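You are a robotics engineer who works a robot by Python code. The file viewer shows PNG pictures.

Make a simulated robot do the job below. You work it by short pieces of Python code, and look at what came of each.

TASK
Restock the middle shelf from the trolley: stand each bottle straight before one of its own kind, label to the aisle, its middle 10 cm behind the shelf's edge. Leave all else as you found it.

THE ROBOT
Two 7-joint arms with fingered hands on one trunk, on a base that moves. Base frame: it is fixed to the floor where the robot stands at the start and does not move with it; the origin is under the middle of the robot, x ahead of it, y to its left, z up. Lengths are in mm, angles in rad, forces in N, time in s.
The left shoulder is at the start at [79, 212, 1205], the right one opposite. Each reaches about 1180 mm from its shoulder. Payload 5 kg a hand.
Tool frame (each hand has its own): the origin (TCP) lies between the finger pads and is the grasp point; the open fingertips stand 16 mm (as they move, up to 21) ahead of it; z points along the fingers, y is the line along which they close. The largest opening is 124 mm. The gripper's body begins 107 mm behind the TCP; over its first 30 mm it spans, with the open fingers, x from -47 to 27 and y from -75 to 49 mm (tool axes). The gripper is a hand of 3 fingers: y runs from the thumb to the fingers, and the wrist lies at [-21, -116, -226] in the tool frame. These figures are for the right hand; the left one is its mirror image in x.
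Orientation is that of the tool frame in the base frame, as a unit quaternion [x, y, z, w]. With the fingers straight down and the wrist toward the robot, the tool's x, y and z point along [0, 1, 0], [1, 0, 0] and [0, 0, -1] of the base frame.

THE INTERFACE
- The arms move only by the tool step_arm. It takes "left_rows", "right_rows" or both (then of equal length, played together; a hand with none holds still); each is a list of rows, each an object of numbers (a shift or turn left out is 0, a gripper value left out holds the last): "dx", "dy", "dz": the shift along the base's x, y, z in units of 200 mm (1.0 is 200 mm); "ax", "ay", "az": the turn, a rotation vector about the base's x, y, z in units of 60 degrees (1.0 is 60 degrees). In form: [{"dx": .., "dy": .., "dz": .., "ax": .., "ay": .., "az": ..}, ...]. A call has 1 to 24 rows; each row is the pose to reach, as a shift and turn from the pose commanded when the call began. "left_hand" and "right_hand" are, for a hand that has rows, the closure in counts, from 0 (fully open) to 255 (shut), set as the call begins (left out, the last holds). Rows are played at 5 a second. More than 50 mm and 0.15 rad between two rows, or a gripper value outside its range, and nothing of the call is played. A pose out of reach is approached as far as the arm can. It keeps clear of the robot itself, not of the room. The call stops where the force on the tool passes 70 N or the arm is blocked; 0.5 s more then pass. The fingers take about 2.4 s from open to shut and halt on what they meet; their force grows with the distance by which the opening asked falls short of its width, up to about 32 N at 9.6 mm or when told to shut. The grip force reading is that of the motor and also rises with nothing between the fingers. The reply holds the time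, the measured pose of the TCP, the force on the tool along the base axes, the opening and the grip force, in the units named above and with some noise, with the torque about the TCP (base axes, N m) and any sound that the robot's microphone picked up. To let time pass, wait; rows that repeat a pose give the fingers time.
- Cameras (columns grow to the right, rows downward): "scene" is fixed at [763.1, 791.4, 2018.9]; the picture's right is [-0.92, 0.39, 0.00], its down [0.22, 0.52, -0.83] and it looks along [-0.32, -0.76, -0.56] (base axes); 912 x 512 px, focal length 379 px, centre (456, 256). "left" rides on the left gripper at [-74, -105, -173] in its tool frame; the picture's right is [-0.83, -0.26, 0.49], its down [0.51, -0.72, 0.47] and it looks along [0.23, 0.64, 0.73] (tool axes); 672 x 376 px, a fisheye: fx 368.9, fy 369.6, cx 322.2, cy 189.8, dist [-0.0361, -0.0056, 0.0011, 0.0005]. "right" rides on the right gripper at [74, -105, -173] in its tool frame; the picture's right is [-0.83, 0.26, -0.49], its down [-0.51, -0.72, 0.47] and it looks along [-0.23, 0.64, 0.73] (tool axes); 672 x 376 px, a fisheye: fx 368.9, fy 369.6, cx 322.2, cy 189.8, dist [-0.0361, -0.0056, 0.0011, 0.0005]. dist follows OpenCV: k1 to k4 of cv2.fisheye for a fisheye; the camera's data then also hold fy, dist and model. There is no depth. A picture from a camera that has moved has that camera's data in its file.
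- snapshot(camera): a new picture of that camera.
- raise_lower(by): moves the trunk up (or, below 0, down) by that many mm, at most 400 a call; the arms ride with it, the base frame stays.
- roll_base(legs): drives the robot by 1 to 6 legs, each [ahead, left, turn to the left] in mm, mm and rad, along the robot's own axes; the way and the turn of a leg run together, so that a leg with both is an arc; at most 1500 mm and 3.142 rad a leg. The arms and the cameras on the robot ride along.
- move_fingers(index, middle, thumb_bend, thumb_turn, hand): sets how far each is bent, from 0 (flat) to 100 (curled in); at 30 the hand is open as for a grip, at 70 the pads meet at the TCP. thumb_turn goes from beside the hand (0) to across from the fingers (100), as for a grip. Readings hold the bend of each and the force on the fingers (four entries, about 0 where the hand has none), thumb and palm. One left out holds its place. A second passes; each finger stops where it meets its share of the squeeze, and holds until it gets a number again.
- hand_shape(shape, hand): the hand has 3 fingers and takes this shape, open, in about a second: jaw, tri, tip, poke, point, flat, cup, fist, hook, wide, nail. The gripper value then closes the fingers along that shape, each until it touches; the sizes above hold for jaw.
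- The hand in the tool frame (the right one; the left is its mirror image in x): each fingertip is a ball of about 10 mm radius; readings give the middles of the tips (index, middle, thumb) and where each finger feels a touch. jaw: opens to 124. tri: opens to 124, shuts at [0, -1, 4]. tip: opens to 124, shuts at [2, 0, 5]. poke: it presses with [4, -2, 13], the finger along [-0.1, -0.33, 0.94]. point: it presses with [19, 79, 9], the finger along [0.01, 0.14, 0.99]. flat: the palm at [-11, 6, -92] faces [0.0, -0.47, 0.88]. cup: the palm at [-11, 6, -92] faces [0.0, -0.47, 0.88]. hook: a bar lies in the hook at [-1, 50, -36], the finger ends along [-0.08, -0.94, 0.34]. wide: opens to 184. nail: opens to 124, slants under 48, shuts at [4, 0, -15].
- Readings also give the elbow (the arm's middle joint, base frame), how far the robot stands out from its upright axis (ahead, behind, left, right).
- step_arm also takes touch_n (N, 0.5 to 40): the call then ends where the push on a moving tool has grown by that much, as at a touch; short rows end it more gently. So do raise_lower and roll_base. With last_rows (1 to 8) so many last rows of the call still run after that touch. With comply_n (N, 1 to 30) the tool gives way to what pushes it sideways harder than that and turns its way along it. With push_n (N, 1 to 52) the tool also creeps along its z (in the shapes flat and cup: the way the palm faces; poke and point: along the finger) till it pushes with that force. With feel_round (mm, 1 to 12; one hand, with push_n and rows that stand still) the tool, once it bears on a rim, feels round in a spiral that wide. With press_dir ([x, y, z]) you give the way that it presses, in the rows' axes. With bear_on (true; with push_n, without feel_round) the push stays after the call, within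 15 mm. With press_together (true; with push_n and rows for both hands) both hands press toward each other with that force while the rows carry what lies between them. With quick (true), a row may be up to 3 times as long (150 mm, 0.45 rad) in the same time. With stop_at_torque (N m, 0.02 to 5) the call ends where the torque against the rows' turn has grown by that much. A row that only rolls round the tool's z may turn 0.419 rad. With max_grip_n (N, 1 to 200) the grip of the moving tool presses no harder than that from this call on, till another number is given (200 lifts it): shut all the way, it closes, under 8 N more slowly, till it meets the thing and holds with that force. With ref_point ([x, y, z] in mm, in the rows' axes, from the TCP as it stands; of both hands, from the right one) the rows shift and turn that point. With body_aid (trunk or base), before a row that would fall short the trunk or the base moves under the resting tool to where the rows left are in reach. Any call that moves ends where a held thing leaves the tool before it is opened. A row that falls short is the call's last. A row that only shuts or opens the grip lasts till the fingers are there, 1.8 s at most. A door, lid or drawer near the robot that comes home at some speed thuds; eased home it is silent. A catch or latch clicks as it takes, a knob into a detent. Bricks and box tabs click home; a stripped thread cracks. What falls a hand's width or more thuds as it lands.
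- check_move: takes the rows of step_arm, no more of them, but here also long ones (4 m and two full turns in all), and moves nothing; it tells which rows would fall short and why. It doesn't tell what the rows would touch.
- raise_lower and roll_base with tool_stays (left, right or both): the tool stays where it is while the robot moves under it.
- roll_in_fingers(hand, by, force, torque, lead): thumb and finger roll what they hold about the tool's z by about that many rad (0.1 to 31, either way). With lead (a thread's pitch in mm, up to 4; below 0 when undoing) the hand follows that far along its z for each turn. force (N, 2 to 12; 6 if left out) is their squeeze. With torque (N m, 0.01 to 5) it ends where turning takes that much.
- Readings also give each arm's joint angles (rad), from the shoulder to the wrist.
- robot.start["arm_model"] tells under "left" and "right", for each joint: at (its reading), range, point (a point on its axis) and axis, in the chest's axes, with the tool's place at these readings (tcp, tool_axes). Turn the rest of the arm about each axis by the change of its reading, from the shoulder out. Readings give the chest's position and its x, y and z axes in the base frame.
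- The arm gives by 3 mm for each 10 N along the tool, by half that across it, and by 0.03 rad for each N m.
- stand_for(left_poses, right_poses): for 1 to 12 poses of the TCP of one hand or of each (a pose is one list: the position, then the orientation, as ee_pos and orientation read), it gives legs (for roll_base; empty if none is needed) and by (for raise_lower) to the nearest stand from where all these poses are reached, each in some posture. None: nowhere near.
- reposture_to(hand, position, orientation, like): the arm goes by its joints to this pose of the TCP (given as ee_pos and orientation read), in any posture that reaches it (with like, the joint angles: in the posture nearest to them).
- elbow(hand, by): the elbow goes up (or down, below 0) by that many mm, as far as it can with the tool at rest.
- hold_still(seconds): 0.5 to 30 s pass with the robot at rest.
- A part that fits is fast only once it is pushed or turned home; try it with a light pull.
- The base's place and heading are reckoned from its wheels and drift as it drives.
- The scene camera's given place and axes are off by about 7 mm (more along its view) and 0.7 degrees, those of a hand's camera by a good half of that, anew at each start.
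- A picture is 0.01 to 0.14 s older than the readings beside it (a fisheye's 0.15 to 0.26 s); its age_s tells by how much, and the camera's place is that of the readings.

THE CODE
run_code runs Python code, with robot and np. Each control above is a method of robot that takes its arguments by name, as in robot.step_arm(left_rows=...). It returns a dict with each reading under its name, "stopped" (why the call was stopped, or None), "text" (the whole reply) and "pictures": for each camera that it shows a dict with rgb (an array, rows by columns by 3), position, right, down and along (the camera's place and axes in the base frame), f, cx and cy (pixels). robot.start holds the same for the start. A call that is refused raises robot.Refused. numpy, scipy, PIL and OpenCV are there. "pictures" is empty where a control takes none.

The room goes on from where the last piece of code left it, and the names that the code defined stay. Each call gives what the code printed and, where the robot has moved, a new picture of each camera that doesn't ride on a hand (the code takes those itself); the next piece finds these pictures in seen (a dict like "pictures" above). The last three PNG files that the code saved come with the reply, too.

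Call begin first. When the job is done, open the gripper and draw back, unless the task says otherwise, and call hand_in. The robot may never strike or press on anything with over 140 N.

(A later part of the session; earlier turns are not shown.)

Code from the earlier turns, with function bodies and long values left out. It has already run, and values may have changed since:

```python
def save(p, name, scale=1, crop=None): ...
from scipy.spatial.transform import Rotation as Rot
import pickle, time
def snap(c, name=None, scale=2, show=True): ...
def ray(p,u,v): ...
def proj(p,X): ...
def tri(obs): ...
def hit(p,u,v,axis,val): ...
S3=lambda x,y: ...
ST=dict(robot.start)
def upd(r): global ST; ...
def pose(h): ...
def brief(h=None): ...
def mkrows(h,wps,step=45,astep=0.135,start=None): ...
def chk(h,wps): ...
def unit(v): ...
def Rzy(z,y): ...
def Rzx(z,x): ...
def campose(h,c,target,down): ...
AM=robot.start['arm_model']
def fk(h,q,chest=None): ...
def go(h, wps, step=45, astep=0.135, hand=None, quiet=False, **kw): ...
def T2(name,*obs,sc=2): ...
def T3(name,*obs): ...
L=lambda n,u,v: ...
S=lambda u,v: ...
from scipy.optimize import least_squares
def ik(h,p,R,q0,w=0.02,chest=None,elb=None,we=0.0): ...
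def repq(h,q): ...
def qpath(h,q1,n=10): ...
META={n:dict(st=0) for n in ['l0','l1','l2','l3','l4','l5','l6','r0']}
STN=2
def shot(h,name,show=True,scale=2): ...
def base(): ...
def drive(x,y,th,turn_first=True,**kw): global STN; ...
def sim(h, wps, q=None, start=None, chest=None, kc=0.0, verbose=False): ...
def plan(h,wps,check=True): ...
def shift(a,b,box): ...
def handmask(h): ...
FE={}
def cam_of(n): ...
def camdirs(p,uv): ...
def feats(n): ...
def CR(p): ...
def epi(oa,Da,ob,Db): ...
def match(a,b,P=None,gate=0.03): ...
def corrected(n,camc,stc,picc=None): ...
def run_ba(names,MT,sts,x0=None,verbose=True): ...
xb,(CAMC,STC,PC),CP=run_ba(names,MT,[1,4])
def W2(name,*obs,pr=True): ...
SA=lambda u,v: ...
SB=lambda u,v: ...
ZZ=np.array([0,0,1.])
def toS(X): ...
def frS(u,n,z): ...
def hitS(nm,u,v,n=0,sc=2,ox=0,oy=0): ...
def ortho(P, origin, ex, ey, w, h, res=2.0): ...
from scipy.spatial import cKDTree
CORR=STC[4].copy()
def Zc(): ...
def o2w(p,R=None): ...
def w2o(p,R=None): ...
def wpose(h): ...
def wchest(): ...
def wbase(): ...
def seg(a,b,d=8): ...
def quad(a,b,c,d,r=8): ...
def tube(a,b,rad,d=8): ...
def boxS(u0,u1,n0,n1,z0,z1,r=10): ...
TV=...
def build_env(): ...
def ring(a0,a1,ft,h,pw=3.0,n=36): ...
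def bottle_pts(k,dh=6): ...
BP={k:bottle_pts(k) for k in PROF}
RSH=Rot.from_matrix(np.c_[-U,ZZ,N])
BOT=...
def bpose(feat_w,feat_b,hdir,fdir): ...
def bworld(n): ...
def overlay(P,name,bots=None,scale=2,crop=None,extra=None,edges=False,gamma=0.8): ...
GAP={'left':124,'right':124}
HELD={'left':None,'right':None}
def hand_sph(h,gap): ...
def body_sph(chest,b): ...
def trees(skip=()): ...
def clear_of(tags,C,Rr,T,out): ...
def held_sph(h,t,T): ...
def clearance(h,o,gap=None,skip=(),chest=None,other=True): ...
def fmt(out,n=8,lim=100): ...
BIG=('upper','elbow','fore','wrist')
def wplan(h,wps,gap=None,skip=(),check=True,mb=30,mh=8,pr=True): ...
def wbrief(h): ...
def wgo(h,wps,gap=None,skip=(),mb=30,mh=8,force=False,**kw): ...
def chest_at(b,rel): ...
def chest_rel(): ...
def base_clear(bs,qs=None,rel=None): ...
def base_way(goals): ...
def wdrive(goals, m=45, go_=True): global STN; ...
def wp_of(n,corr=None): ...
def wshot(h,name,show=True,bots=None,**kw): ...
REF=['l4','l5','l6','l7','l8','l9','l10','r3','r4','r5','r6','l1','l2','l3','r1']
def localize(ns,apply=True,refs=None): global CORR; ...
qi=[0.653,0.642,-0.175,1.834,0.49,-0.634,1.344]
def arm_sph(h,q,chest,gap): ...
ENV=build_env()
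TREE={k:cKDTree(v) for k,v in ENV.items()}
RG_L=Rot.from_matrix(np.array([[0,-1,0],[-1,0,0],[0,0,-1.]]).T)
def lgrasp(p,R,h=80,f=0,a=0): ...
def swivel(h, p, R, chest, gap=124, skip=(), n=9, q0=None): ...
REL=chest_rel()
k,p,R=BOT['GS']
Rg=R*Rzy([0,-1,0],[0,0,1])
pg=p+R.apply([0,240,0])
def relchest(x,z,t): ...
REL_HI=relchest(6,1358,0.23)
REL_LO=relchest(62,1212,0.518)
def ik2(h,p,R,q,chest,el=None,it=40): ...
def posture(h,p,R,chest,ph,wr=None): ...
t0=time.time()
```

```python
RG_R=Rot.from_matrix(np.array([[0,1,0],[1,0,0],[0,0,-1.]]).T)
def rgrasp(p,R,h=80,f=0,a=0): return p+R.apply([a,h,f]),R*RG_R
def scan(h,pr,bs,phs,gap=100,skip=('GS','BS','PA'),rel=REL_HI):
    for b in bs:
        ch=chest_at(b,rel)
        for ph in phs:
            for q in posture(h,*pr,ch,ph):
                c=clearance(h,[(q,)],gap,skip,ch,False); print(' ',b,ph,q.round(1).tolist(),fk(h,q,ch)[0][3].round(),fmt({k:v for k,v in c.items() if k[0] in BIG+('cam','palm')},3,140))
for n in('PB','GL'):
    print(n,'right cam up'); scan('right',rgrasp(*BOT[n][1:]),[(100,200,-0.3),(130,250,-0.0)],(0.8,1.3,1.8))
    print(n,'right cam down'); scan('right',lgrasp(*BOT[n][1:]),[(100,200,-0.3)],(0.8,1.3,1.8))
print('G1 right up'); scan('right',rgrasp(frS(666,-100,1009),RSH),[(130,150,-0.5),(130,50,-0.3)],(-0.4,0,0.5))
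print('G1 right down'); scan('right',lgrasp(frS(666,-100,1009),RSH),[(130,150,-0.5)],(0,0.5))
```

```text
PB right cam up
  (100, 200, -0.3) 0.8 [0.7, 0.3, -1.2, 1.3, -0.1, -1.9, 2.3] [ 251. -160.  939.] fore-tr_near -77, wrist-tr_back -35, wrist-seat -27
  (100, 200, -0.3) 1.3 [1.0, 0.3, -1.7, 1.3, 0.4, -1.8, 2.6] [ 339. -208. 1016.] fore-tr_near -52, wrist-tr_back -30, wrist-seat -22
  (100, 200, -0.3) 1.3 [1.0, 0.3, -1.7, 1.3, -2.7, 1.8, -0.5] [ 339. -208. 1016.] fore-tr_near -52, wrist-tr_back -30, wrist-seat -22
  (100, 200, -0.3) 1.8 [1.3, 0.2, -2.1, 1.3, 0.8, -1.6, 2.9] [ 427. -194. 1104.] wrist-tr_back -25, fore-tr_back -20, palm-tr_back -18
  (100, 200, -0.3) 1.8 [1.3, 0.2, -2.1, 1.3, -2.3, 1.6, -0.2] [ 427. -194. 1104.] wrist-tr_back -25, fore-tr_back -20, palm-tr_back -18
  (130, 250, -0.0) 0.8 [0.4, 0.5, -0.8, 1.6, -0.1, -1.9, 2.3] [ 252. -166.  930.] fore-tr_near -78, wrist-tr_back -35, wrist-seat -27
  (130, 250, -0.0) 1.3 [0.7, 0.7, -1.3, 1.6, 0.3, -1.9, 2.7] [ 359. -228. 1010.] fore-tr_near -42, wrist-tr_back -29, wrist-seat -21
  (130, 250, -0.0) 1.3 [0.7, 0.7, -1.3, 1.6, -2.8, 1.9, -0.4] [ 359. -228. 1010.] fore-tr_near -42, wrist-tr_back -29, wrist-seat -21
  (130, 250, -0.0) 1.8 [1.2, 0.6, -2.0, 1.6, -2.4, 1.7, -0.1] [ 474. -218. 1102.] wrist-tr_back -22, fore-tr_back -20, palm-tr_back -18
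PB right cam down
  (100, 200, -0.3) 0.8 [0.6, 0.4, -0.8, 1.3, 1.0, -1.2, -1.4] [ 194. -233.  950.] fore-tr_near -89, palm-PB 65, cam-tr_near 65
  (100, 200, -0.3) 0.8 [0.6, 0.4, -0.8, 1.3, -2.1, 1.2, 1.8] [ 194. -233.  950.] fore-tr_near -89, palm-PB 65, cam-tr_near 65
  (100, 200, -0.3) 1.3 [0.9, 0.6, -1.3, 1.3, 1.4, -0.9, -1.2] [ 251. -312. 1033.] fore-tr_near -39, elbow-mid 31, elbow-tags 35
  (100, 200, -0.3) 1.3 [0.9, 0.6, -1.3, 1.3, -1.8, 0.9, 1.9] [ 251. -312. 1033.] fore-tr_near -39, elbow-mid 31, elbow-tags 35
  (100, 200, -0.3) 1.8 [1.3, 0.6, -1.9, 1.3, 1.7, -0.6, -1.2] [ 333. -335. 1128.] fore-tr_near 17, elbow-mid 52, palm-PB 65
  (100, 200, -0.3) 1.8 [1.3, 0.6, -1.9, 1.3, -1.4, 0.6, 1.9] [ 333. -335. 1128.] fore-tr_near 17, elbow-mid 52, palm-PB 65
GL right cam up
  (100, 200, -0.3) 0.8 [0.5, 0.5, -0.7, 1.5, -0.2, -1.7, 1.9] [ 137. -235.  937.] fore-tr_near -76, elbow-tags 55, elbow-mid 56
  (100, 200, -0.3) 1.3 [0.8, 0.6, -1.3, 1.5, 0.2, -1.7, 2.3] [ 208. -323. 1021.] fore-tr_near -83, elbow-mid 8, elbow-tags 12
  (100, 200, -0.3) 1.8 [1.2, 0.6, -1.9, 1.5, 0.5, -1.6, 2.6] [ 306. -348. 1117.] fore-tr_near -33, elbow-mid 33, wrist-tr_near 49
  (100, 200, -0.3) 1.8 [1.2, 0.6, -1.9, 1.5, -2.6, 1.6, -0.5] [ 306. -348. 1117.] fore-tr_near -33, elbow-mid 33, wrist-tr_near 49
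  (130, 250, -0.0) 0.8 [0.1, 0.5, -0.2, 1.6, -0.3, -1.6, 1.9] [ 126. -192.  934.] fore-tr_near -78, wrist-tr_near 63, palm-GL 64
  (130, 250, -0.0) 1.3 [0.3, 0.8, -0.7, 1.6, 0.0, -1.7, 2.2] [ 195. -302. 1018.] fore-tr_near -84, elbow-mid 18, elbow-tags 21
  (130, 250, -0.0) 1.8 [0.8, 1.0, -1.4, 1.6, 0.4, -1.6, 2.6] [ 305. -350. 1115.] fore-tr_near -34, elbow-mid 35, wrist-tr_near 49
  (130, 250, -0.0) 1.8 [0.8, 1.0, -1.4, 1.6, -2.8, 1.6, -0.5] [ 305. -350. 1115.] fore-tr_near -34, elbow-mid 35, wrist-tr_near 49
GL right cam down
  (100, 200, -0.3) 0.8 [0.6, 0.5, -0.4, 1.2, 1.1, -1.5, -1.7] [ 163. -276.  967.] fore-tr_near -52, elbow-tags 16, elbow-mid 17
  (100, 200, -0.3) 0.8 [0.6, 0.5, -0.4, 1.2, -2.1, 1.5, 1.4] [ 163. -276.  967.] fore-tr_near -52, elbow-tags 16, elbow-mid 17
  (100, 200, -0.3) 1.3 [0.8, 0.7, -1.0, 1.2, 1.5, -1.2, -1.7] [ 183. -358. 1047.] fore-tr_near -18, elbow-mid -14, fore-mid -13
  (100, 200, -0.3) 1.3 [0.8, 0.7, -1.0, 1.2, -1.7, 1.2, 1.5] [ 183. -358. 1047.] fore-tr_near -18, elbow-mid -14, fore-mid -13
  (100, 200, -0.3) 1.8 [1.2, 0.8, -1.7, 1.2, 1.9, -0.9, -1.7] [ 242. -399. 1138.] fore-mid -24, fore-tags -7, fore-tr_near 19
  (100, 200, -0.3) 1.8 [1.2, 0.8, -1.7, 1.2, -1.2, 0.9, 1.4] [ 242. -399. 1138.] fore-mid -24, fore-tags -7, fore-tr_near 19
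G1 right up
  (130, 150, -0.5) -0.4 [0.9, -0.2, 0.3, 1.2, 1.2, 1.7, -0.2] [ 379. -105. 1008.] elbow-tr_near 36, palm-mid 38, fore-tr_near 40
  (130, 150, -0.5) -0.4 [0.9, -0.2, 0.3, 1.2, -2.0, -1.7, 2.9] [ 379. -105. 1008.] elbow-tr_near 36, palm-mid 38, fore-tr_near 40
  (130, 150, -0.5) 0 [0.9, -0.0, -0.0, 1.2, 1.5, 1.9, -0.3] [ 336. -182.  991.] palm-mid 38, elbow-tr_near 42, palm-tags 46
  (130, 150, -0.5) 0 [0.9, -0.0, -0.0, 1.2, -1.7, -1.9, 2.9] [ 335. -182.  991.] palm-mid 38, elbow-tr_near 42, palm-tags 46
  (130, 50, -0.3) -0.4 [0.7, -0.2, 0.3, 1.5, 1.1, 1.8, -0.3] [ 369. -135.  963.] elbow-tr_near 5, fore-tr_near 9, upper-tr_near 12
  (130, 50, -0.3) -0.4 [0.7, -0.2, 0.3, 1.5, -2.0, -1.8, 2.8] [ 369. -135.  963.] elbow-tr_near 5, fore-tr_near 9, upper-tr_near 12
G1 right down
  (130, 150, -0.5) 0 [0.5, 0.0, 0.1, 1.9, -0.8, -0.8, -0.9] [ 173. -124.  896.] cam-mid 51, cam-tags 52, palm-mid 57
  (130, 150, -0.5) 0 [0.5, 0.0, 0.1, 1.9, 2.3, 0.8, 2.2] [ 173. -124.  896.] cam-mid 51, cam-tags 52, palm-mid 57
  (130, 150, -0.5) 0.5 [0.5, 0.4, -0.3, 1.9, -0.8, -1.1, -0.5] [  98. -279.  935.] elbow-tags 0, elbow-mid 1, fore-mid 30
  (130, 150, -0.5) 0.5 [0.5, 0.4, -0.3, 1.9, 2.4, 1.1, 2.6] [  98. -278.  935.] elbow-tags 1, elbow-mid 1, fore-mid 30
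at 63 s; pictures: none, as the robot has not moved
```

```python
wdrive([(-330,620,-0.5)])
def rel2w(p,R=None,b=None):
    b=wbase() if b is None else b; Z=Rot.from_rotvec([0,0,b[2]]); q=Z.apply(p)+[b[0],b[1],0]; return q if R is None else (q,Z*R)
RL_FWD=Rzx([1,0,0],[0,0,-1])
pl,Rl=rel2w([640,300,1260],RL_FWD)
print(pl); 
for q in posture('left',pl,Rl,wchest(),0.3): print(q, fmt(clearance('left',[(q,)])))
wplan('left',[(pl,Rl)])
k,p,R=BOT['GS']; Rg=R*Rzy([0,-1,0],[0,0,1]); pg=p+R.apply([0,240,0])
for b in [(30,250,0.2),(90,250,0.2),(90,220,0.0)]:
  for dz in(0,330):
    print('dz',dz); scan('right',(pg+[0,0,dz],Rg),[b],(1.3,1.7),60,())
```

```text
DRIVE ok Lelbow-handle 57, Lupper-handle 92, Lfore-handle 92
base W [-333.424  622.318   -0.486] stopped None []
[ 372.596  588.61  1260.   ]
[ 0.427  0.254 -0.208  2.401 -0.789 -1.355  2.186] 
PLAN left ok q [ 0.46  0.36 -0.27  2.4  -0.77 -1.44  2.27] err 0 el [-11. 874. 923.] |  | every row is in reach
dz 0
  (30, 250, 0.2) 1.3 [0.7, 1.0, -0.6, 1.4, 1.8, -1.2, -1.4] [ 320. -302. 1112.] palm-GS 50, elbow-mid 80, fore-mid 92
  (30, 250, 0.2) 1.3 [0.7, 1.0, -0.6, 1.4, -1.3, 1.2, 1.8] [ 320. -302. 1112.] palm-GS 50, elbow-mid 80, fore-mid 92
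  (30, 250, 0.2) 1.7 [1.1, 1.1, -1.3, 1.4, 2.2, -0.9, -1.5] [ 364. -324. 1209.] palm-GS 50, elbow-upper 87, wrist-tr_far 99
  (30, 250, 0.2) 1.7 [1.1, 1.1, -1.3, 1.4, -1.0, 0.9, 1.7] [ 364. -324. 1209.] palm-GS 50, elbow-upper 87, wrist-tr_far 99
dz 330
  (30, 250, 0.2) 1.3 [1.2, 1.2, -0.8, 1.7, 2.0, -1.4, -1.0] [ 343. -355. 1267.] elbow-upper 11, fore-upper 50, upper-upper 50
  (30, 250, 0.2) 1.3 [1.2, 1.2, -0.8, 1.7, -1.1, 1.4, 2.1] [ 343. -355. 1267.] elbow-upper 11, fore-upper 50, upper-upper 50
  (30, 250, 0.2) 1.7 [2.1, 1.3, -2.0, 1.7, 2.3, -1.1, -1.2] [ 340. -364. 1394.] elbow-upper -12, fore-upper -3, upper-upper -3
  (30, 250, 0.2) 1.7 [2.1, 1.3, -2.0, 1.7, -0.8, 1.1, 2.0] [ 341. -364. 1395.] elbow-upper -12, fore-upper -3, upper-upper -3
dz 0
  (90, 250, 0.2) 1.3 [0.5, 1.0, -0.5, 1.6, 1.7, -1.1, -1.3] [ 328. -325. 1104.] palm-GS 50, elbow-mid 58, fore-mid 71
  (90, 250, 0.2) 1.3 [0.5, 1.0, -0.5, 1.6, -1.4, 1.1, 1.8] [ 328. -325. 1104.] palm-GS 50, elbow-mid 58, fore-mid 71
  (90, 250, 0.2) 1.7 [0.9, 1.2, -1.2, 1.6, 2.1, -0.9, -1.4] [ 380. -352. 1211.] palm-GS 50, elbow-upper 69, elbow-tags 73
  (90, 250, 0.2) 1.7 [0.9, 1.2, -1.2, 1.6, -1.1, 0.9, 1.7] [ 380. -352. 1211.] palm-GS 50, elbow-upper 69, elbow-tags 73
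dz 330
  (90, 250, 0.2) 1.3 [0.9, 1.3, -0.5, 1.9, 2.0, -1.3, -0.9] [ 358. -378. 1260.] elbow-upper 2, fore-upper 44, upper-upper 44
  (90, 250, 0.2) 1.3 [0.9, 1.3, -0.5, 1.9, -1.1, 1.3, 2.2] [ 358. -378. 1260.] elbow-upper 2, fore-upper 44, upper-upper 44
  (90, 250, 0.2) 1.7 [2.4, 1.4, -2.2, 1.9, 2.3, -1.1, -1.1] [ 355. -387. 1397.] elbow-upper -33, fore-upper -24, upper-upper -24
  (90, 250, 0.2) 1.7 [2.4, 1.4, -2.2, 1.9, -0.8, 1.1, 2.0] [ 355. -387. 1398.] elbow-upper -33, fore-upper -24, upper-upper -24
dz 0
  (90, 220, 0.0) 1.3 [0.9, 0.9, -1.0, 1.5, 1.8, -1.1, -1.3] [ 335. -340. 1108.] elbow-mid 47, palm-GS 50, fore-mid 64
  (90, 220, 0.0) 1.3 [0.9, 0.9, -1.0, 1.5, -1.4, 1.1, 1.9] [ 336. -340. 1108.] elbow-mid 47, palm-GS 50, fore-mid 64
  (90, 220, 0.0) 1.7 [1.3, 1.0, -1.6, 1.5, 2.1, -0.8, -1.4] [ 385. -362. 1210.] palm-GS 50, elbow-tags 66, elbow-upper 66
  (90, 220, 0.0) 1.7 [1.3, 1.0, -1.6, 1.5, -1.0, 0.8, 1.7] [ 385. -362. 1210.] palm-GS 50, elbow-tags 66, elbow-upper 66
dz 330
  (90, 220, 0.0) 1.3 [1.4, 1.0, -1.0, 1.8, 2.0, -1.3, -0.9] [ 365. -391. 1264.] elbow-upper -7, fore-upper 36, upper-upper 36
  (90, 220, 0.0) 1.3 [1.4, 1.0, -1.0, 1.8, -1.1, 1.3, 2.2] [ 365. -391. 1264.] elbow-upper -7, fore-upper 36, upper-upper 36
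  (90, 220, 0.0) 1.7 [2.0, 1.1, -1.8, 1.8, 2.3, -1.0, -1.1] [ 363. -400. 1396.] elbow-upper -44, fore-upper -35, upper-upper -35
  (90, 220, 0.0) 1.7 [2.0, 1.1, -1.8, 1.8, -0.8, 1.0, 2.0] [ 363. -400. 1396.] elbow-upper -44, fore-upper -35, upper-upper -35
at 66 s; pictures: scene
```

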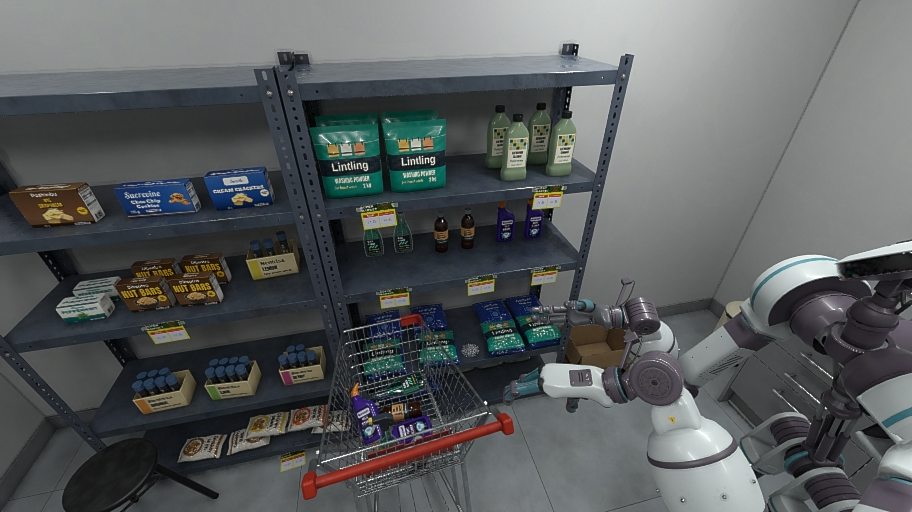

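```python
SA_=np.array([70,380,0.05])
for dz in(0,330):
    print('dz',dz); scan('right',(pg+[0,0,dz],Rg),[tuple(SA_)],(0.9,1.3,1.7),60,())
def w2rel(p,R,b):
    Z=Rot.from_rotvec([0,0,b[2]]); return Z.inv().apply(np.array(p)-[b[0],b[1],0]),Z.inv()*R
RHOV=Rzy([0,0,-1],[0,1,0])
ph_,Rh_=rel2w(*w2rel([680,-60,1150],RHOV,SA_))
qs=posture('right',ph_,Rh_,wchest(),1.2); print(ph_,qs)
wgo('left',[(pl,Rl)])
```

```text
dz 0
  (np.float64(70.0), np.float64(380.0), np.float64(0.05)) 0.9 [0.6, 0.8, -0.2, 1.3, 1.5, -1.6, -1.5] [ 285. -144. 1038.] palm-GS 50, fore-tr_near 57, elbow-tr_near 99
  (np.float64(70.0), np.float64(380.0), np.float64(0.05)) 0.9 [0.6, 0.8, -0.2, 1.3, -1.6, 1.6, 1.6] [ 285. -144. 1038.] palm-GS 50, fore-tr_near 57, elbow-tr_near 99
  (np.float64(70.0), np.float64(380.0), np.float64(0.05)) 1.3 [0.8, 1.0, -0.7, 1.3, 1.8, -1.3, -1.6] [ 298. -202. 1118.] palm-GS 50, wrist-tr_far 100, palm-tr_far 102
  (np.float64(70.0), np.float64(380.0), np.float64(0.05)) 1.3 [0.8, 1.0, -0.7, 1.3, -1.3, 1.3, 1.6] [ 298. -202. 1118.] palm-GS 50, wrist-tr_far 100, palm-tr_far 102
  (np.float64(70.0), np.float64(380.0), np.float64(0.05)) 1.7 [1.2, 1.1, -1.3, 1.3, 2.2, -1.1, -1.7] [ 332. -227. 1208.] palm-GS 50, palm-tr_far 102, wrist-tr_far 102
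  (np.float64(70.0), np.float64(380.0), np.float64(0.05)) 1.7 [1.2, 1.1, -1.3, 1.3, -0.9, 1.1, 1.5] [ 332. -227. 1208.] palm-GS 50, palm-tr_far 102, wrist-tr_far 102
dz 330
  (np.float64(70.0), np.float64(380.0), np.float64(0.05)) 0.9 [0.9, 1.0, -0.3, 1.6, 1.8, -1.8, -1.1] [ 330. -211. 1167.] 
  (np.float64(70.0), np.float64(380.0), np.float64(0.05)) 0.9 [0.9, 1.0, -0.3, 1.6, -1.3, 1.8, 2.1] [ 330. -211. 1167.] 
  (np.float64(70.0), np.float64(380.0), np.float64(0.05)) 1.3 [1.3, 1.2, -0.9, 1.6, 2.1, -1.5, -1.2] [ 305. -259. 1273.] elbow-upper 87, fore-upper 115, upper-upper 115
  (np.float64(70.0), np.float64(380.0), np.float64(0.05)) 1.3 [1.3, 1.2, -0.9, 1.6, -1.1, 1.5, 1.9] [ 305. -259. 1273.] elbow-upper 87, fore-upper 115, upper-upper 115
  (np.float64(70.0), np.float64(380.0), np.float64(0.05)) 1.7 [2.1, 1.3, -1.9, 1.6, 2.4, -1.3, -1.4] [ 301. -267. 1392.] elbow-upper 77, fore-upper 86, upper-upper 86
  (np.float64(70.0), np.float64(380.0), np.float64(0.05)) 1.7 [2.1, 1.3, -1.9, 1.6, -0.8, 1.3, 1.8] [ 301. -267. 1392.] elbow-upper 77, fore-upper 86, upper-upper 86
[ -33.711  -67.516 1150.   ] [array([ 1.046,  1.226, -0.558,  1.627,  1.961, -1.638, -1.161]), array([ 1.047,  1.226, -0.559,  1.627, -1.181,  1.638,  1.98 ])]
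PLAN left ok q [ 0.46  0.36 -0.27  2.4  -0.77 -1.44  2.27] err 0 el [-11. 874. 923.] |  | every row is in reach
["left joints allow a turn about the tool's z of: [2.967, -1.571]"]
left W p [ 375.6  589.1 1260.7] x [-0.002  0.005 -1.   ] y [0.472 0.882 0.003] z [ 0.882 -0.472 -0.004] 
   F [-0.2, -0.4, 0.0] T [-0.01, -0.02, 0.01] gap 123.7 ff [0.0, 0.0, 0.0, 0.0, 0.0, 0.1] q [ 0.49  0.45 -0.32  2.4  -0.74 -1.5   2.33] el [ 16. 901. 940.] stop None
at 70 s; pictures: scene
```

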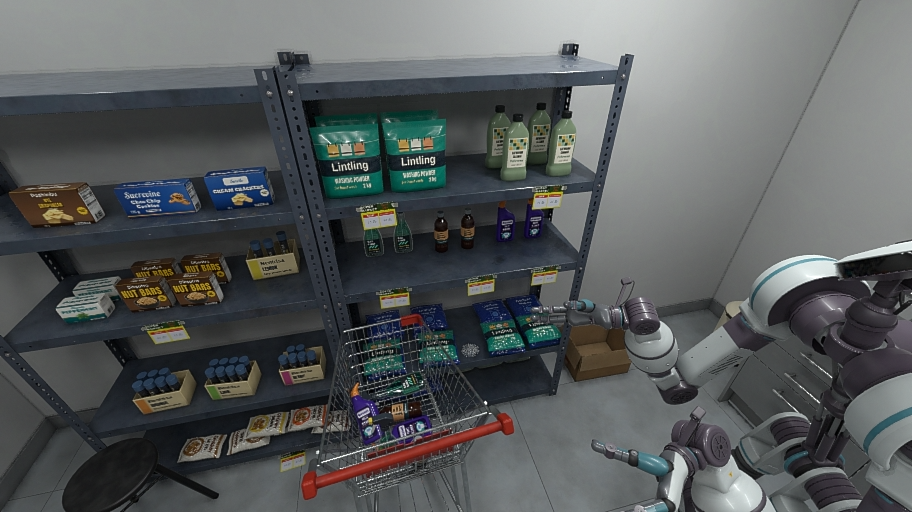

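```python
def wqpath(h,q1,n=12,q0=None):
    q0=np.array(ST[h+'_joint angles']) if q0 is None else np.array(q0); out=[]; ch=wchest()
    for s_ in np.linspace(0,1,n+1)[1:]:
        pts,ax,t,T=fk(h,q0+(np.array(q1)-q0)*s_,ch); out.append((t,Rot.from_matrix(T)))
    return out
w=wqpath('right',qs[0],14); print(np.array([a for a,b in w]).round())
wgo('right',w,mb=60,mh=60)
```

```text
[[ 247.  186. 1264.]
 [ 266.  203. 1230.]
 [ 272.  212. 1192.]
 [ 266.  213. 1155.]
 [ 251.  204. 1122.]
 [ 227.  187. 1094.]
 [ 197.  162. 1074.]
 [ 164.  133. 1063.]
 [ 129.   99. 1060.]
 [  94.   64. 1065.]
 [  59.   29. 1077.]
 [  26.   -6. 1095.]
 [  -5.  -38. 1118.]
 [ -35.  -67. 1146.]]
PLAN right NOT OK q [ 1.06  1.24 -0.59  1.63  1.97 -1.63 -1.17] err 0 el [-481.  -43. 1256.] |  | right hand would fall short: row 12, 13, 14 (row 12: joint 5 at its end (1 is at the shoulder); short by 24.0 mm and 2.862 rad; another posture of the arm reaches the last pose; with body_aid the robot looks for a place from which
Traceback (most recent call last):
  File "code40", line 8, in <module>
    wgo('right',w,mb=60,mh=60)
    ~~~^^^^^^^^^^^^^^^^^^^^^^^
  File "code34", line 74, in wgo
    if not wplan(h,wps,gap,skip,mb=mb,mh=mh) and not force: raise RuntimeError('move not cleared')
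                                                            ^^^^^^^^^^^^^^^^^^^^^^^^^^^^^^^^^^^^^^
RuntimeError: move not cleared
at 70 s; pictures: scene
```

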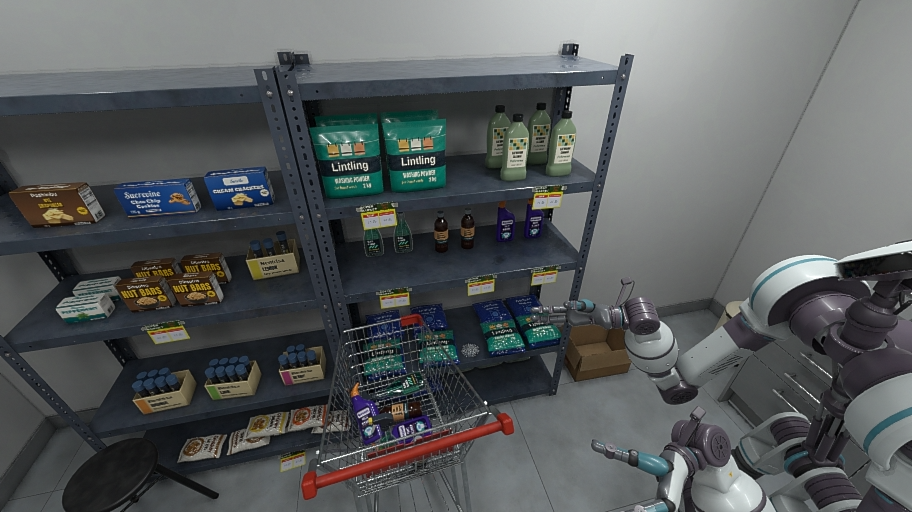

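```python
def mkrows(h,wps,step=45,astep=0.135,start=None):
    p0,R0=start if start else pose(h); rows=[]; pa,Ra=p0,R0; prev=np.zeros(3)
    for p,R in wps:
        p=pa if p is None else np.array(p,float); R=Ra if R is None else R
        rv=(R*Ra.inv()).as_rotvec()
        n=int(max(1,np.ceil(np.linalg.norm(p-pa)/step),np.ceil(np.linalg.norm(rv)/astep)))
        for i in range(1,n+1):
            pi=pa+(p-pa)*i/n; Ri=Rot.from_rotvec(rv*i/n)*Ra
            v=(Ri*R0.inv()).as_rotvec(); m=np.linalg.norm(v)
            if m>1e-6:
                v2=v-2*np.pi*v/m
                if np.linalg.norm(v2-prev)<np.linalg.norm(v-prev): v=v2
            prev=v; d=(pi-p0)/200; a=v/(np.pi/3)
            rows.append(dict(dx=float(d[0]),dy=float(d[1]),dz=float(d[2]),ax=float(a[0]),ay=float(a[1]),az=float(a[2])))
        pa,Ra=p,R
    return rows
wgo('right',w[:7],mb=60,mh=60); wgo('right',w[7:],mb=60,mh=60)
wdrive([(-100,450,0.0),SA_],go_=False)
```

```text
PLAN right ok q [ 0.9   0.8  -0.57  1.98  0.99 -1.3   0.87] err 0 el [-347.   17. 1100.] |  | every row is in reach
["right joints allow a turn about the tool's z of: [2.269, -3.665]"]
right W p [ 196.3  162.1 1075.7] x [0.396 0.807 0.437] y [ 0.907 -0.419 -0.049] z [ 0.144  0.416 -0.898] 
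   F [-0.3, 0.1, 0.6] T [-0.03, 0.0, -0.01] gap 123.8 ff [0.1, 0.0, 0.0, 0.0, 0.1, 0.1] q [ 0.97  0.87 -0.68  1.99  1.03 -1.22  0.92] el [-360.   -1. 1134.] stop None
PLAN right ok q [ 1.11  1.26 -0.66  1.63  2.   -1.6  -1.18] err 0 el [-485.  -45. 1269.] |  | every row is in reach
["right joints allow a turn about the tool's z of: [2.618, -1.92]"]
right W p [ -35.4  -66.7 1144.3] x [-0.861  0.508 -0.005] y [0.508 0.861 0.005] z [ 0.007  0.002 -1.   ] 
   F [-0.4, 0.5, 0.4] T [0.01, -0.02, -0.01] gap 123.8 ff [0.1, 0.1, 0.0, 0.0, 0.1, 0.0] q [ 1.02  1.23 -0.54  1.64  1.96 -1.63 -1.17] el [-480.  -43. 1252.] stop None
DRIVE ok Relbow-upper 84, Relbow-tags 92, Rwrist-tags 108, Rwrist-upper 109, Rfore-tags 110, Relbow-posts 110, Rfore-upper 111, Rfore-posts 112
at 78 s; pictures: scene
```

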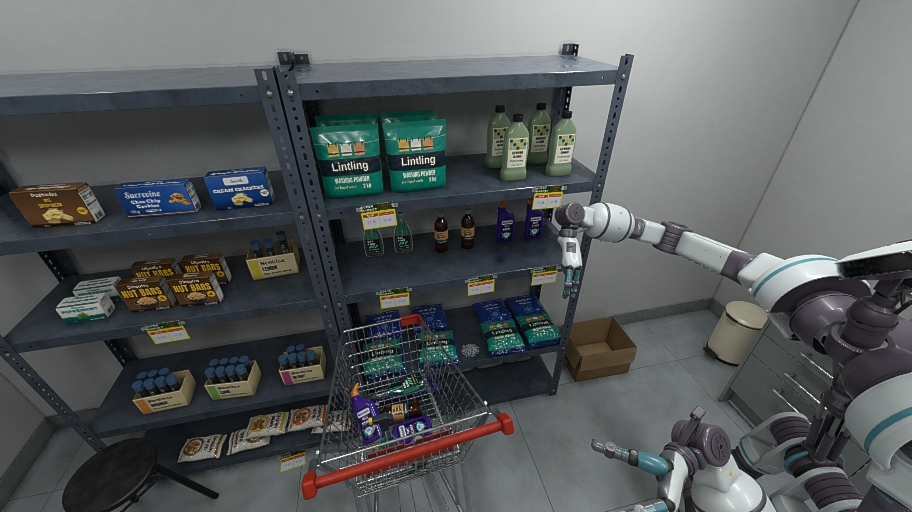

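```python
wdrive([(-100,470,0.05),SA_])
wshot('right','r7',show=False); wshot('left','l11',show=False)
localize(['r7','l11'],refs=REF+['l0','r0']); print(wbase()); wbrief('right')
overlay(CP['r7'],'r7',edges=True); overlay(CP['l11'],'l11',edges=True);
```

```text
DRIVE ok Relbow-upper 84, Rwrist-tags 108, Rwrist-upper 109, Rfore-upper 111, Rfore-tags 112, Rfore-posts 112, Relbow-tags 117, Rupper-upper 118
base W [-93.668 467.544   0.058] stopped None []
base W [ 69.312 383.702   0.045] stopped None []
LOC matches 145 inl 0.99 delta [ -4.7  -5.4 -15.6] sd [2.  2.2 2.3] pic [-0.6 -0.   0.1 -0.1 -0.  -0.6  0.3  1.2  0.1  0.1  0.  -0.2]
[ 64.694 378.259   0.029]
right W p [ 658.6  -74.5 1143.5] x [-1.    0.02  0.  ] y [0.02 1.   0.  ] z [ 0.  0. -1.] 
   F [0.3, -0.2, -0.2] T [-0.02, 0.02, 0.0] gap 123.8 ff [0.0, 0.0, 0.0, 0.0, 0.0, 0.1] q [ 1.02  1.23 -0.54  1.64  1.96 -1.63 -1.16] el [ 258. -272. 1250.] stop None
at 84 s; pictures: scene, r7.png, l11.png
```

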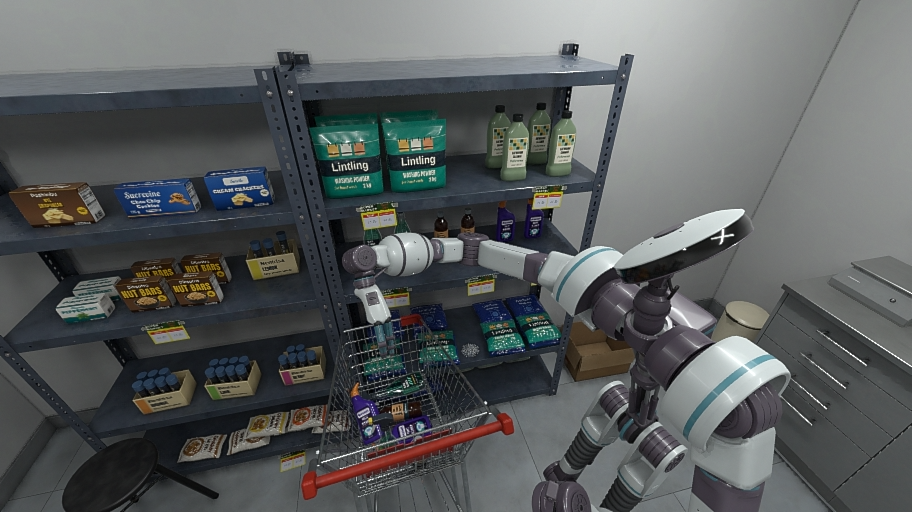

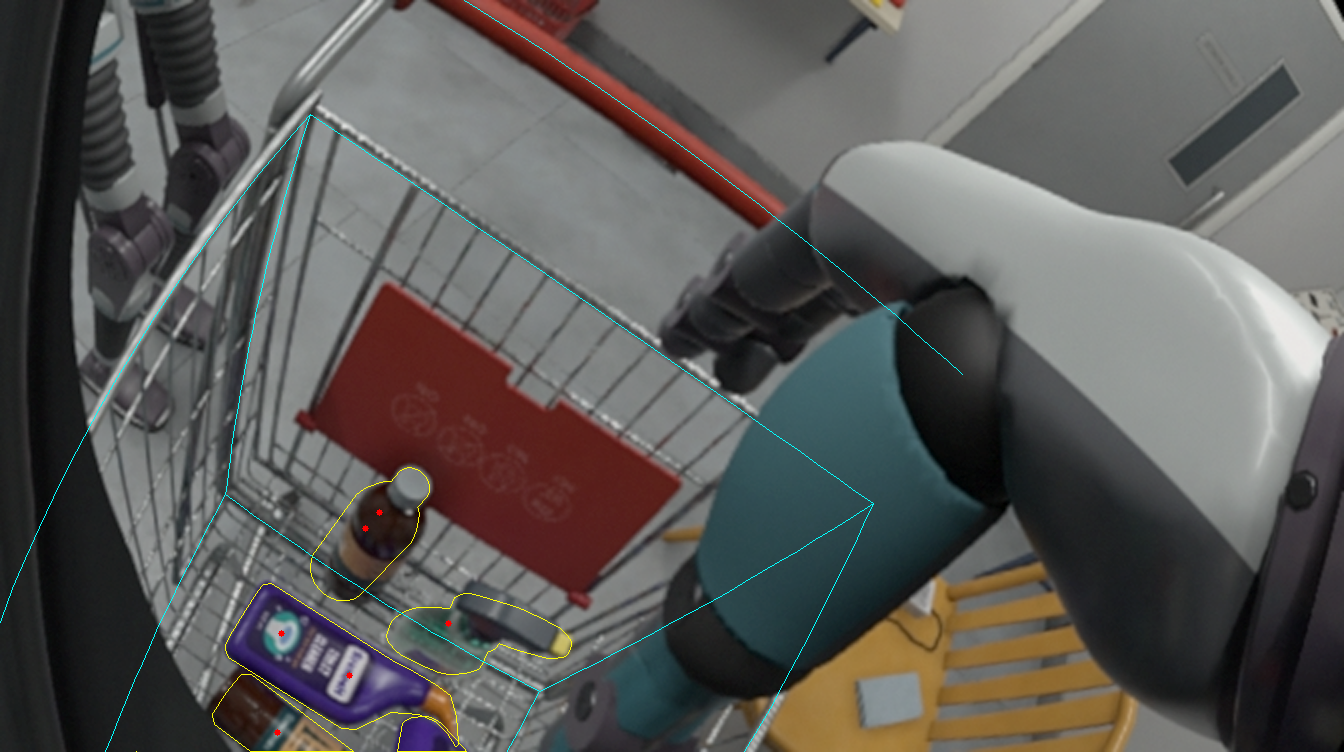

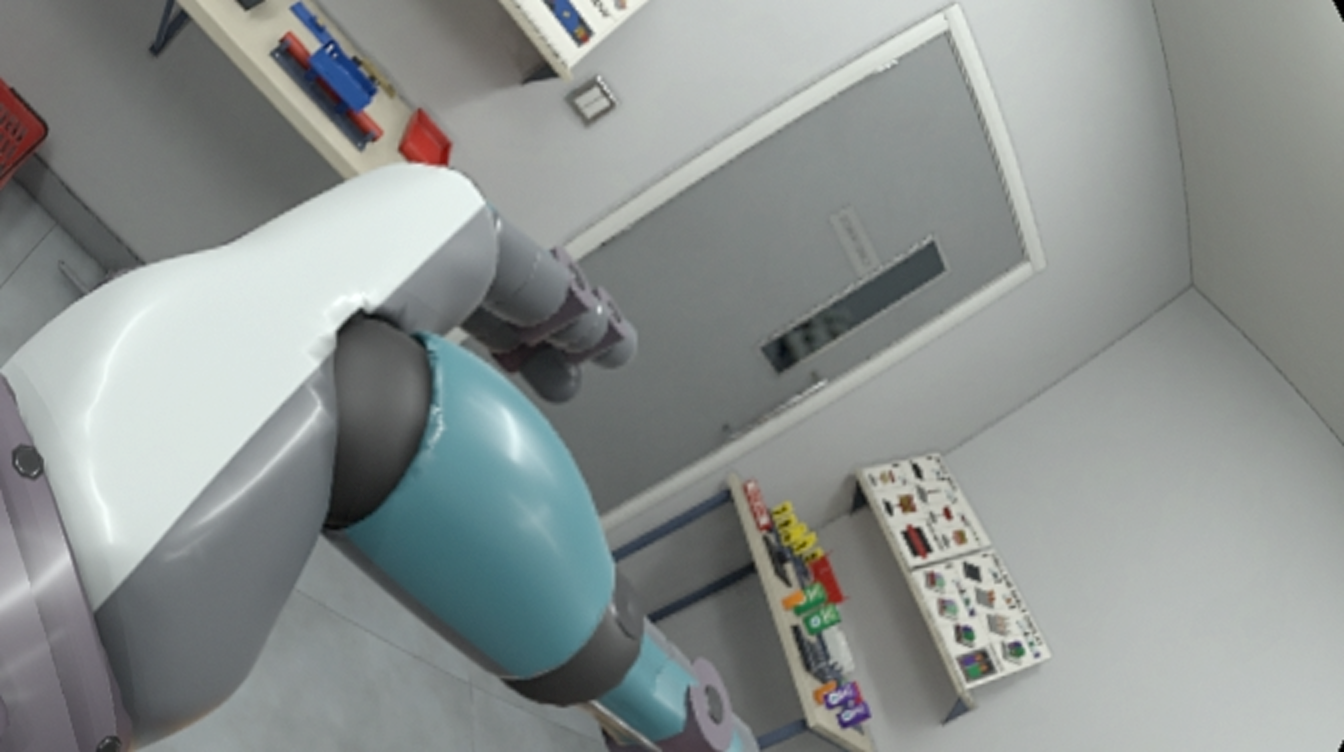

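```python
def fitline(obs,a,b):
    def f(x):
        A=np.array([a[0],x[0],x[1]]); B=np.array([b[0],x[2],x[3]]); d=unit(B-A); r=[]
        for t in obs:
            n,u,v=t[:3]; sc,ox,oy=t[3:] if len(t)>3 else (2,0,0)
            o,D=ray(CP[n],(u+.5)/sc-.5+ox,(v+.5)/sc-.5+oy); r.append((o-A)@unit(np.cross(d,D)))
        return r
    s=least_squares(f,[a[1],a[2],b[1],b[2]]); print(s.x.round(),np.round(s.fun,1)); return s.x
fitline([('r7',470,12),('r7',600,100),('r7',760,215),SB(100,865),SB(1000,575),('l2',53,100),('l2',56,290),('l3',72,100),('l3',92,270),('l3',250,720),('r1',250,57),('r1',340,5),('l1',68,100)],TV['hF'],TV['hN'])
wgo('right',[([700,-130,940],RHOV)]); wshot('right','r8')
R2=Rot.from_rotvec([-0.55,0,0])*RHOV
wgo('right',[([720,-200,930],R2)]); wshot('right','r9');
```

```text
[ 235. 1033.  277. 1033.] [-2.2 -0.6 -1.6 -1.2 -1.1 -0.6 -1.2 -0.1  0.3  2.4  2.1  1.9 -0.1]
PLAN right ok q [ 0.91  1.1  -0.67  1.32  1.85 -1.51 -1.52] err 0 el [ 279. -247. 1188.] | elbow-upper 76, fing-GS 87 | every row is in reach
["right joints allow a turn about the tool's z of: [4.014, -1.745]"]
right W p [ 699.8 -131.1  942.4] x [-1.    -0.002  0.   ] y [-0.002  1.     0.006] z [-0.     0.006 -1.   ] 
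   F [0.9, -0.4, 0.3] T [-0.04, 0.0, -0.04] gap 123.8 ff [0.0, 0.0, 0.0, 0.1, 0.1, 0.0] q [ 0.88  1.08 -0.61  1.31  1.83 -1.53 -1.52] el [ 282. -244. 1178.] stop None
PLAN right ok q [ 1.04  1.09 -0.84  1.39  1.34 -1.53 -1.36] err 0 el [ 303. -241. 1205.] | fing-GS 87, fing-tr_far 92 | every row is in reach
["right joints allow a turn about the tool's z of: [5.411, -2.094]"]
right W p [ 721.1 -197.6  929.8] x [-1.     0.001 -0.004] y [ 0.003  0.85  -0.527] z [ 0.003 -0.527 -0.85 ] 
   F [0.7, 0.3, -0.1] T [-0.01, 0.03, 0.01] gap 123.8 ff [0.1, 0.0, 0.0, 0.1, 0.1, 0.1] q [ 1.01  1.08 -0.79  1.4   1.31 -1.55 -1.36] el [ 301. -236. 1195.] stop None
at 89 s; pictures: scene, r8.png, r9.png
```

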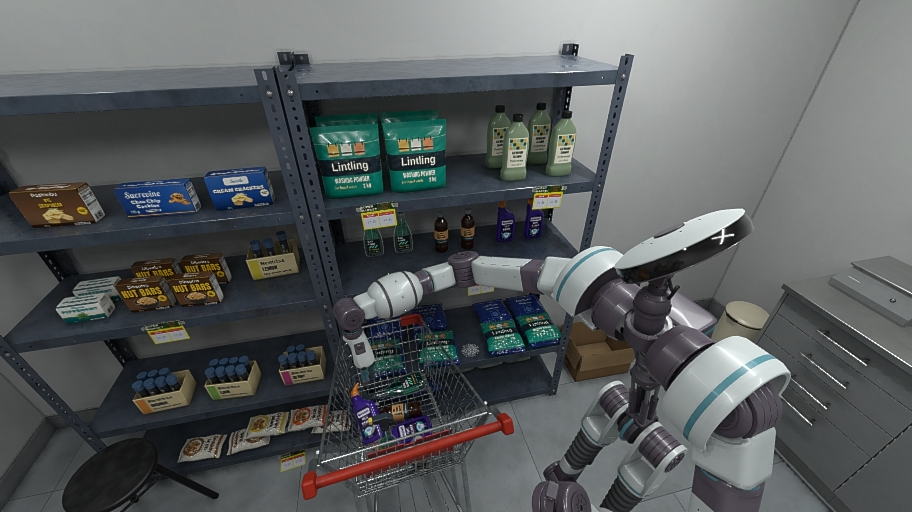

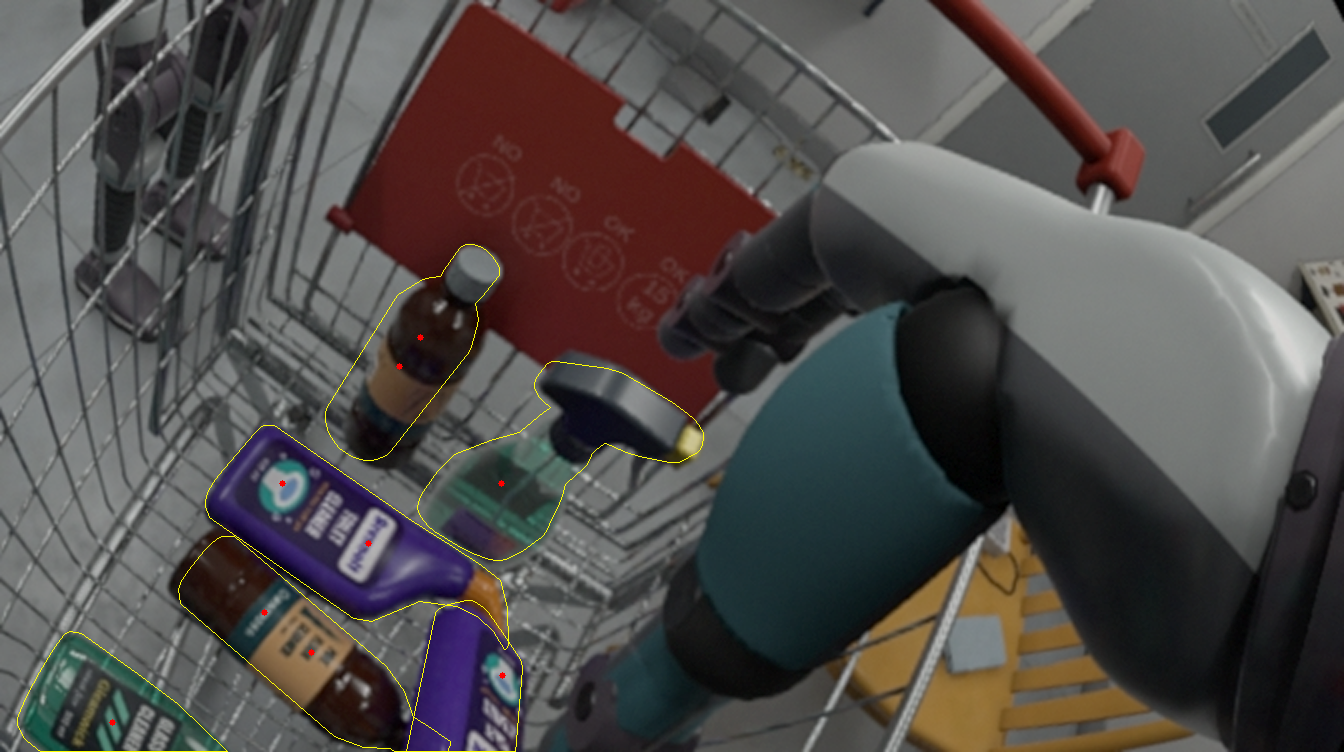

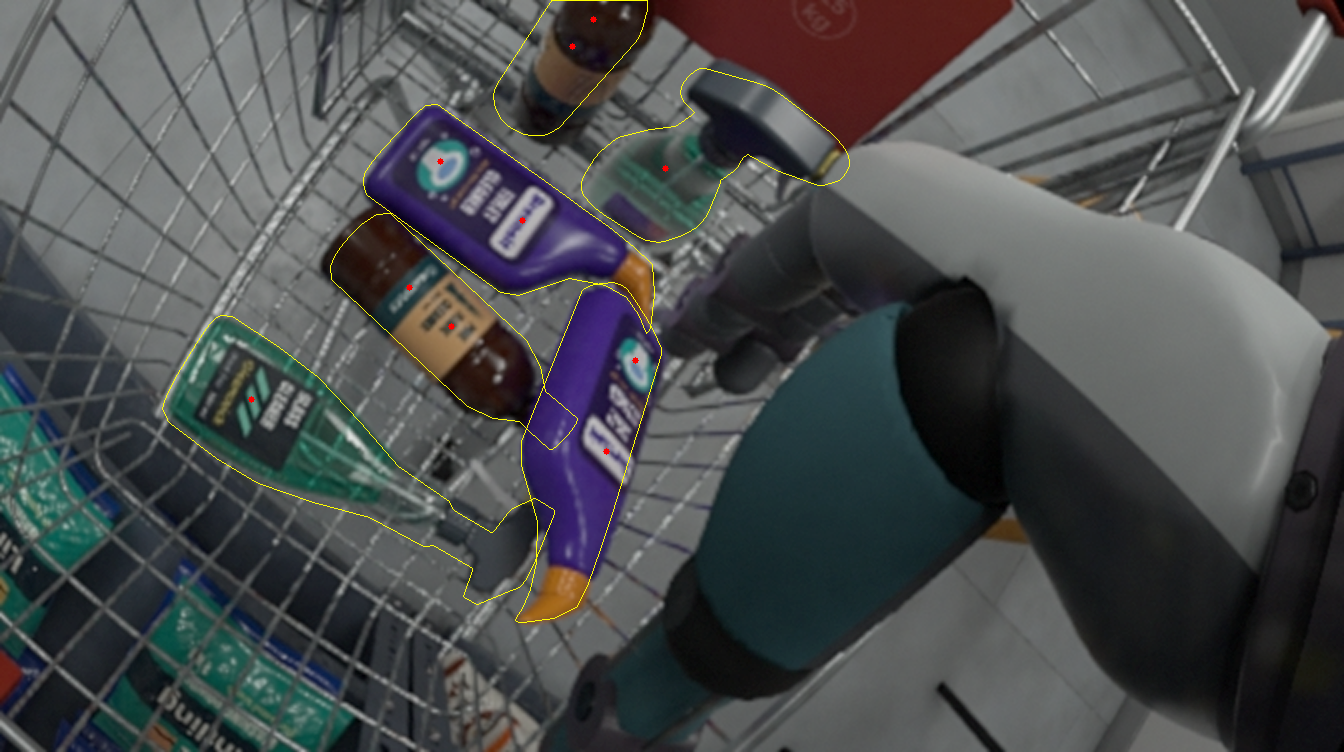

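```python
TV['hF']=(931,235,1033); TV['hN']=(395,277,1033); ENV=build_env(); TREE={k:cKDTree(v) for k,v in ENV.items()}
print(W2('GS collar',('r8',573,440),('r9',722,140),('l2',594,212),('r7',478,628)),W2('GS noz',('r8',688,441),('r7',562,641),('l1',625,130),('l2',530,137),('l3',786,160),('r1',486,237)))
W2('BS cap top',('r8',477,266),('r7',411,484),('l3',699,417),('r1',350,300))
W2('BS base',('r8',381,440),('r9',552,113),('r7',352,578),('l3',740,352),('l2',700,345))
k,p,R=BOT['GS']; print(R.inv().apply(W2('',('r8',573,440),('r9',722,140),('l2',594,212),('r7',478,628),pr=False)-p))
Rg=R*Rzy([0,-1,0],[0,0,1]); pg=p+R.apply([0,256,0]); zg=Rg.as_matrix()[:,2]
GAP['right']=75
wgo('right',[([710,-120,960],Rg),(pg-zg*90,Rg)],gap=124,hand=100); wshot('right','r10');
```

```text
GS collar [707.1 -13.1 780.6] [2.6 2.1 1.5 3.3]
GS noz [750.3 -16.5 835.8] [0.8 3.5 0.5 1.2 0.3 2.7]
[707.136 -13.062 780.629] [750.257 -16.529 835.752]
BS cap top [613.8  75.3 765. ] [1.8 1.6 2.5 4.4]
BS base [612.8  35.5 570.5] [1.7 2.9 3.7 3.5 3.5]
[ -0.836 211.084  -1.233]
PLAN right ok q [ 0.86  1.03 -0.68  1.41  1.88 -1.4  -1.43] err 0 el [ 290. -227. 1157.] | fing-tr_back 77, fing-seat 80, fing-GS 80, thumb-GS 83, fing-tr_far 95 | every row is in reach
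["right joints allow a turn about the tool's z of: [4.014, -1.92]"]
right W p [705.  -28.8 913.1] x [-1.    -0.001  0.004] y [-0.     0.995  0.096] z [-0.004  0.096 -0.995] 
   F [-0.4, 0.1, 0.0] T [0.01, 0.03, 0.0] gap 75.3 ff [0.1, 0.0, 0.0, 0.0, 0.0, 0.0] q [ 0.84  1.01 -0.62  1.41  1.85 -1.43 -1.43] el [ 291. -221. 1145.] stop None
at 91 s; pictures: scene, r10.png
```

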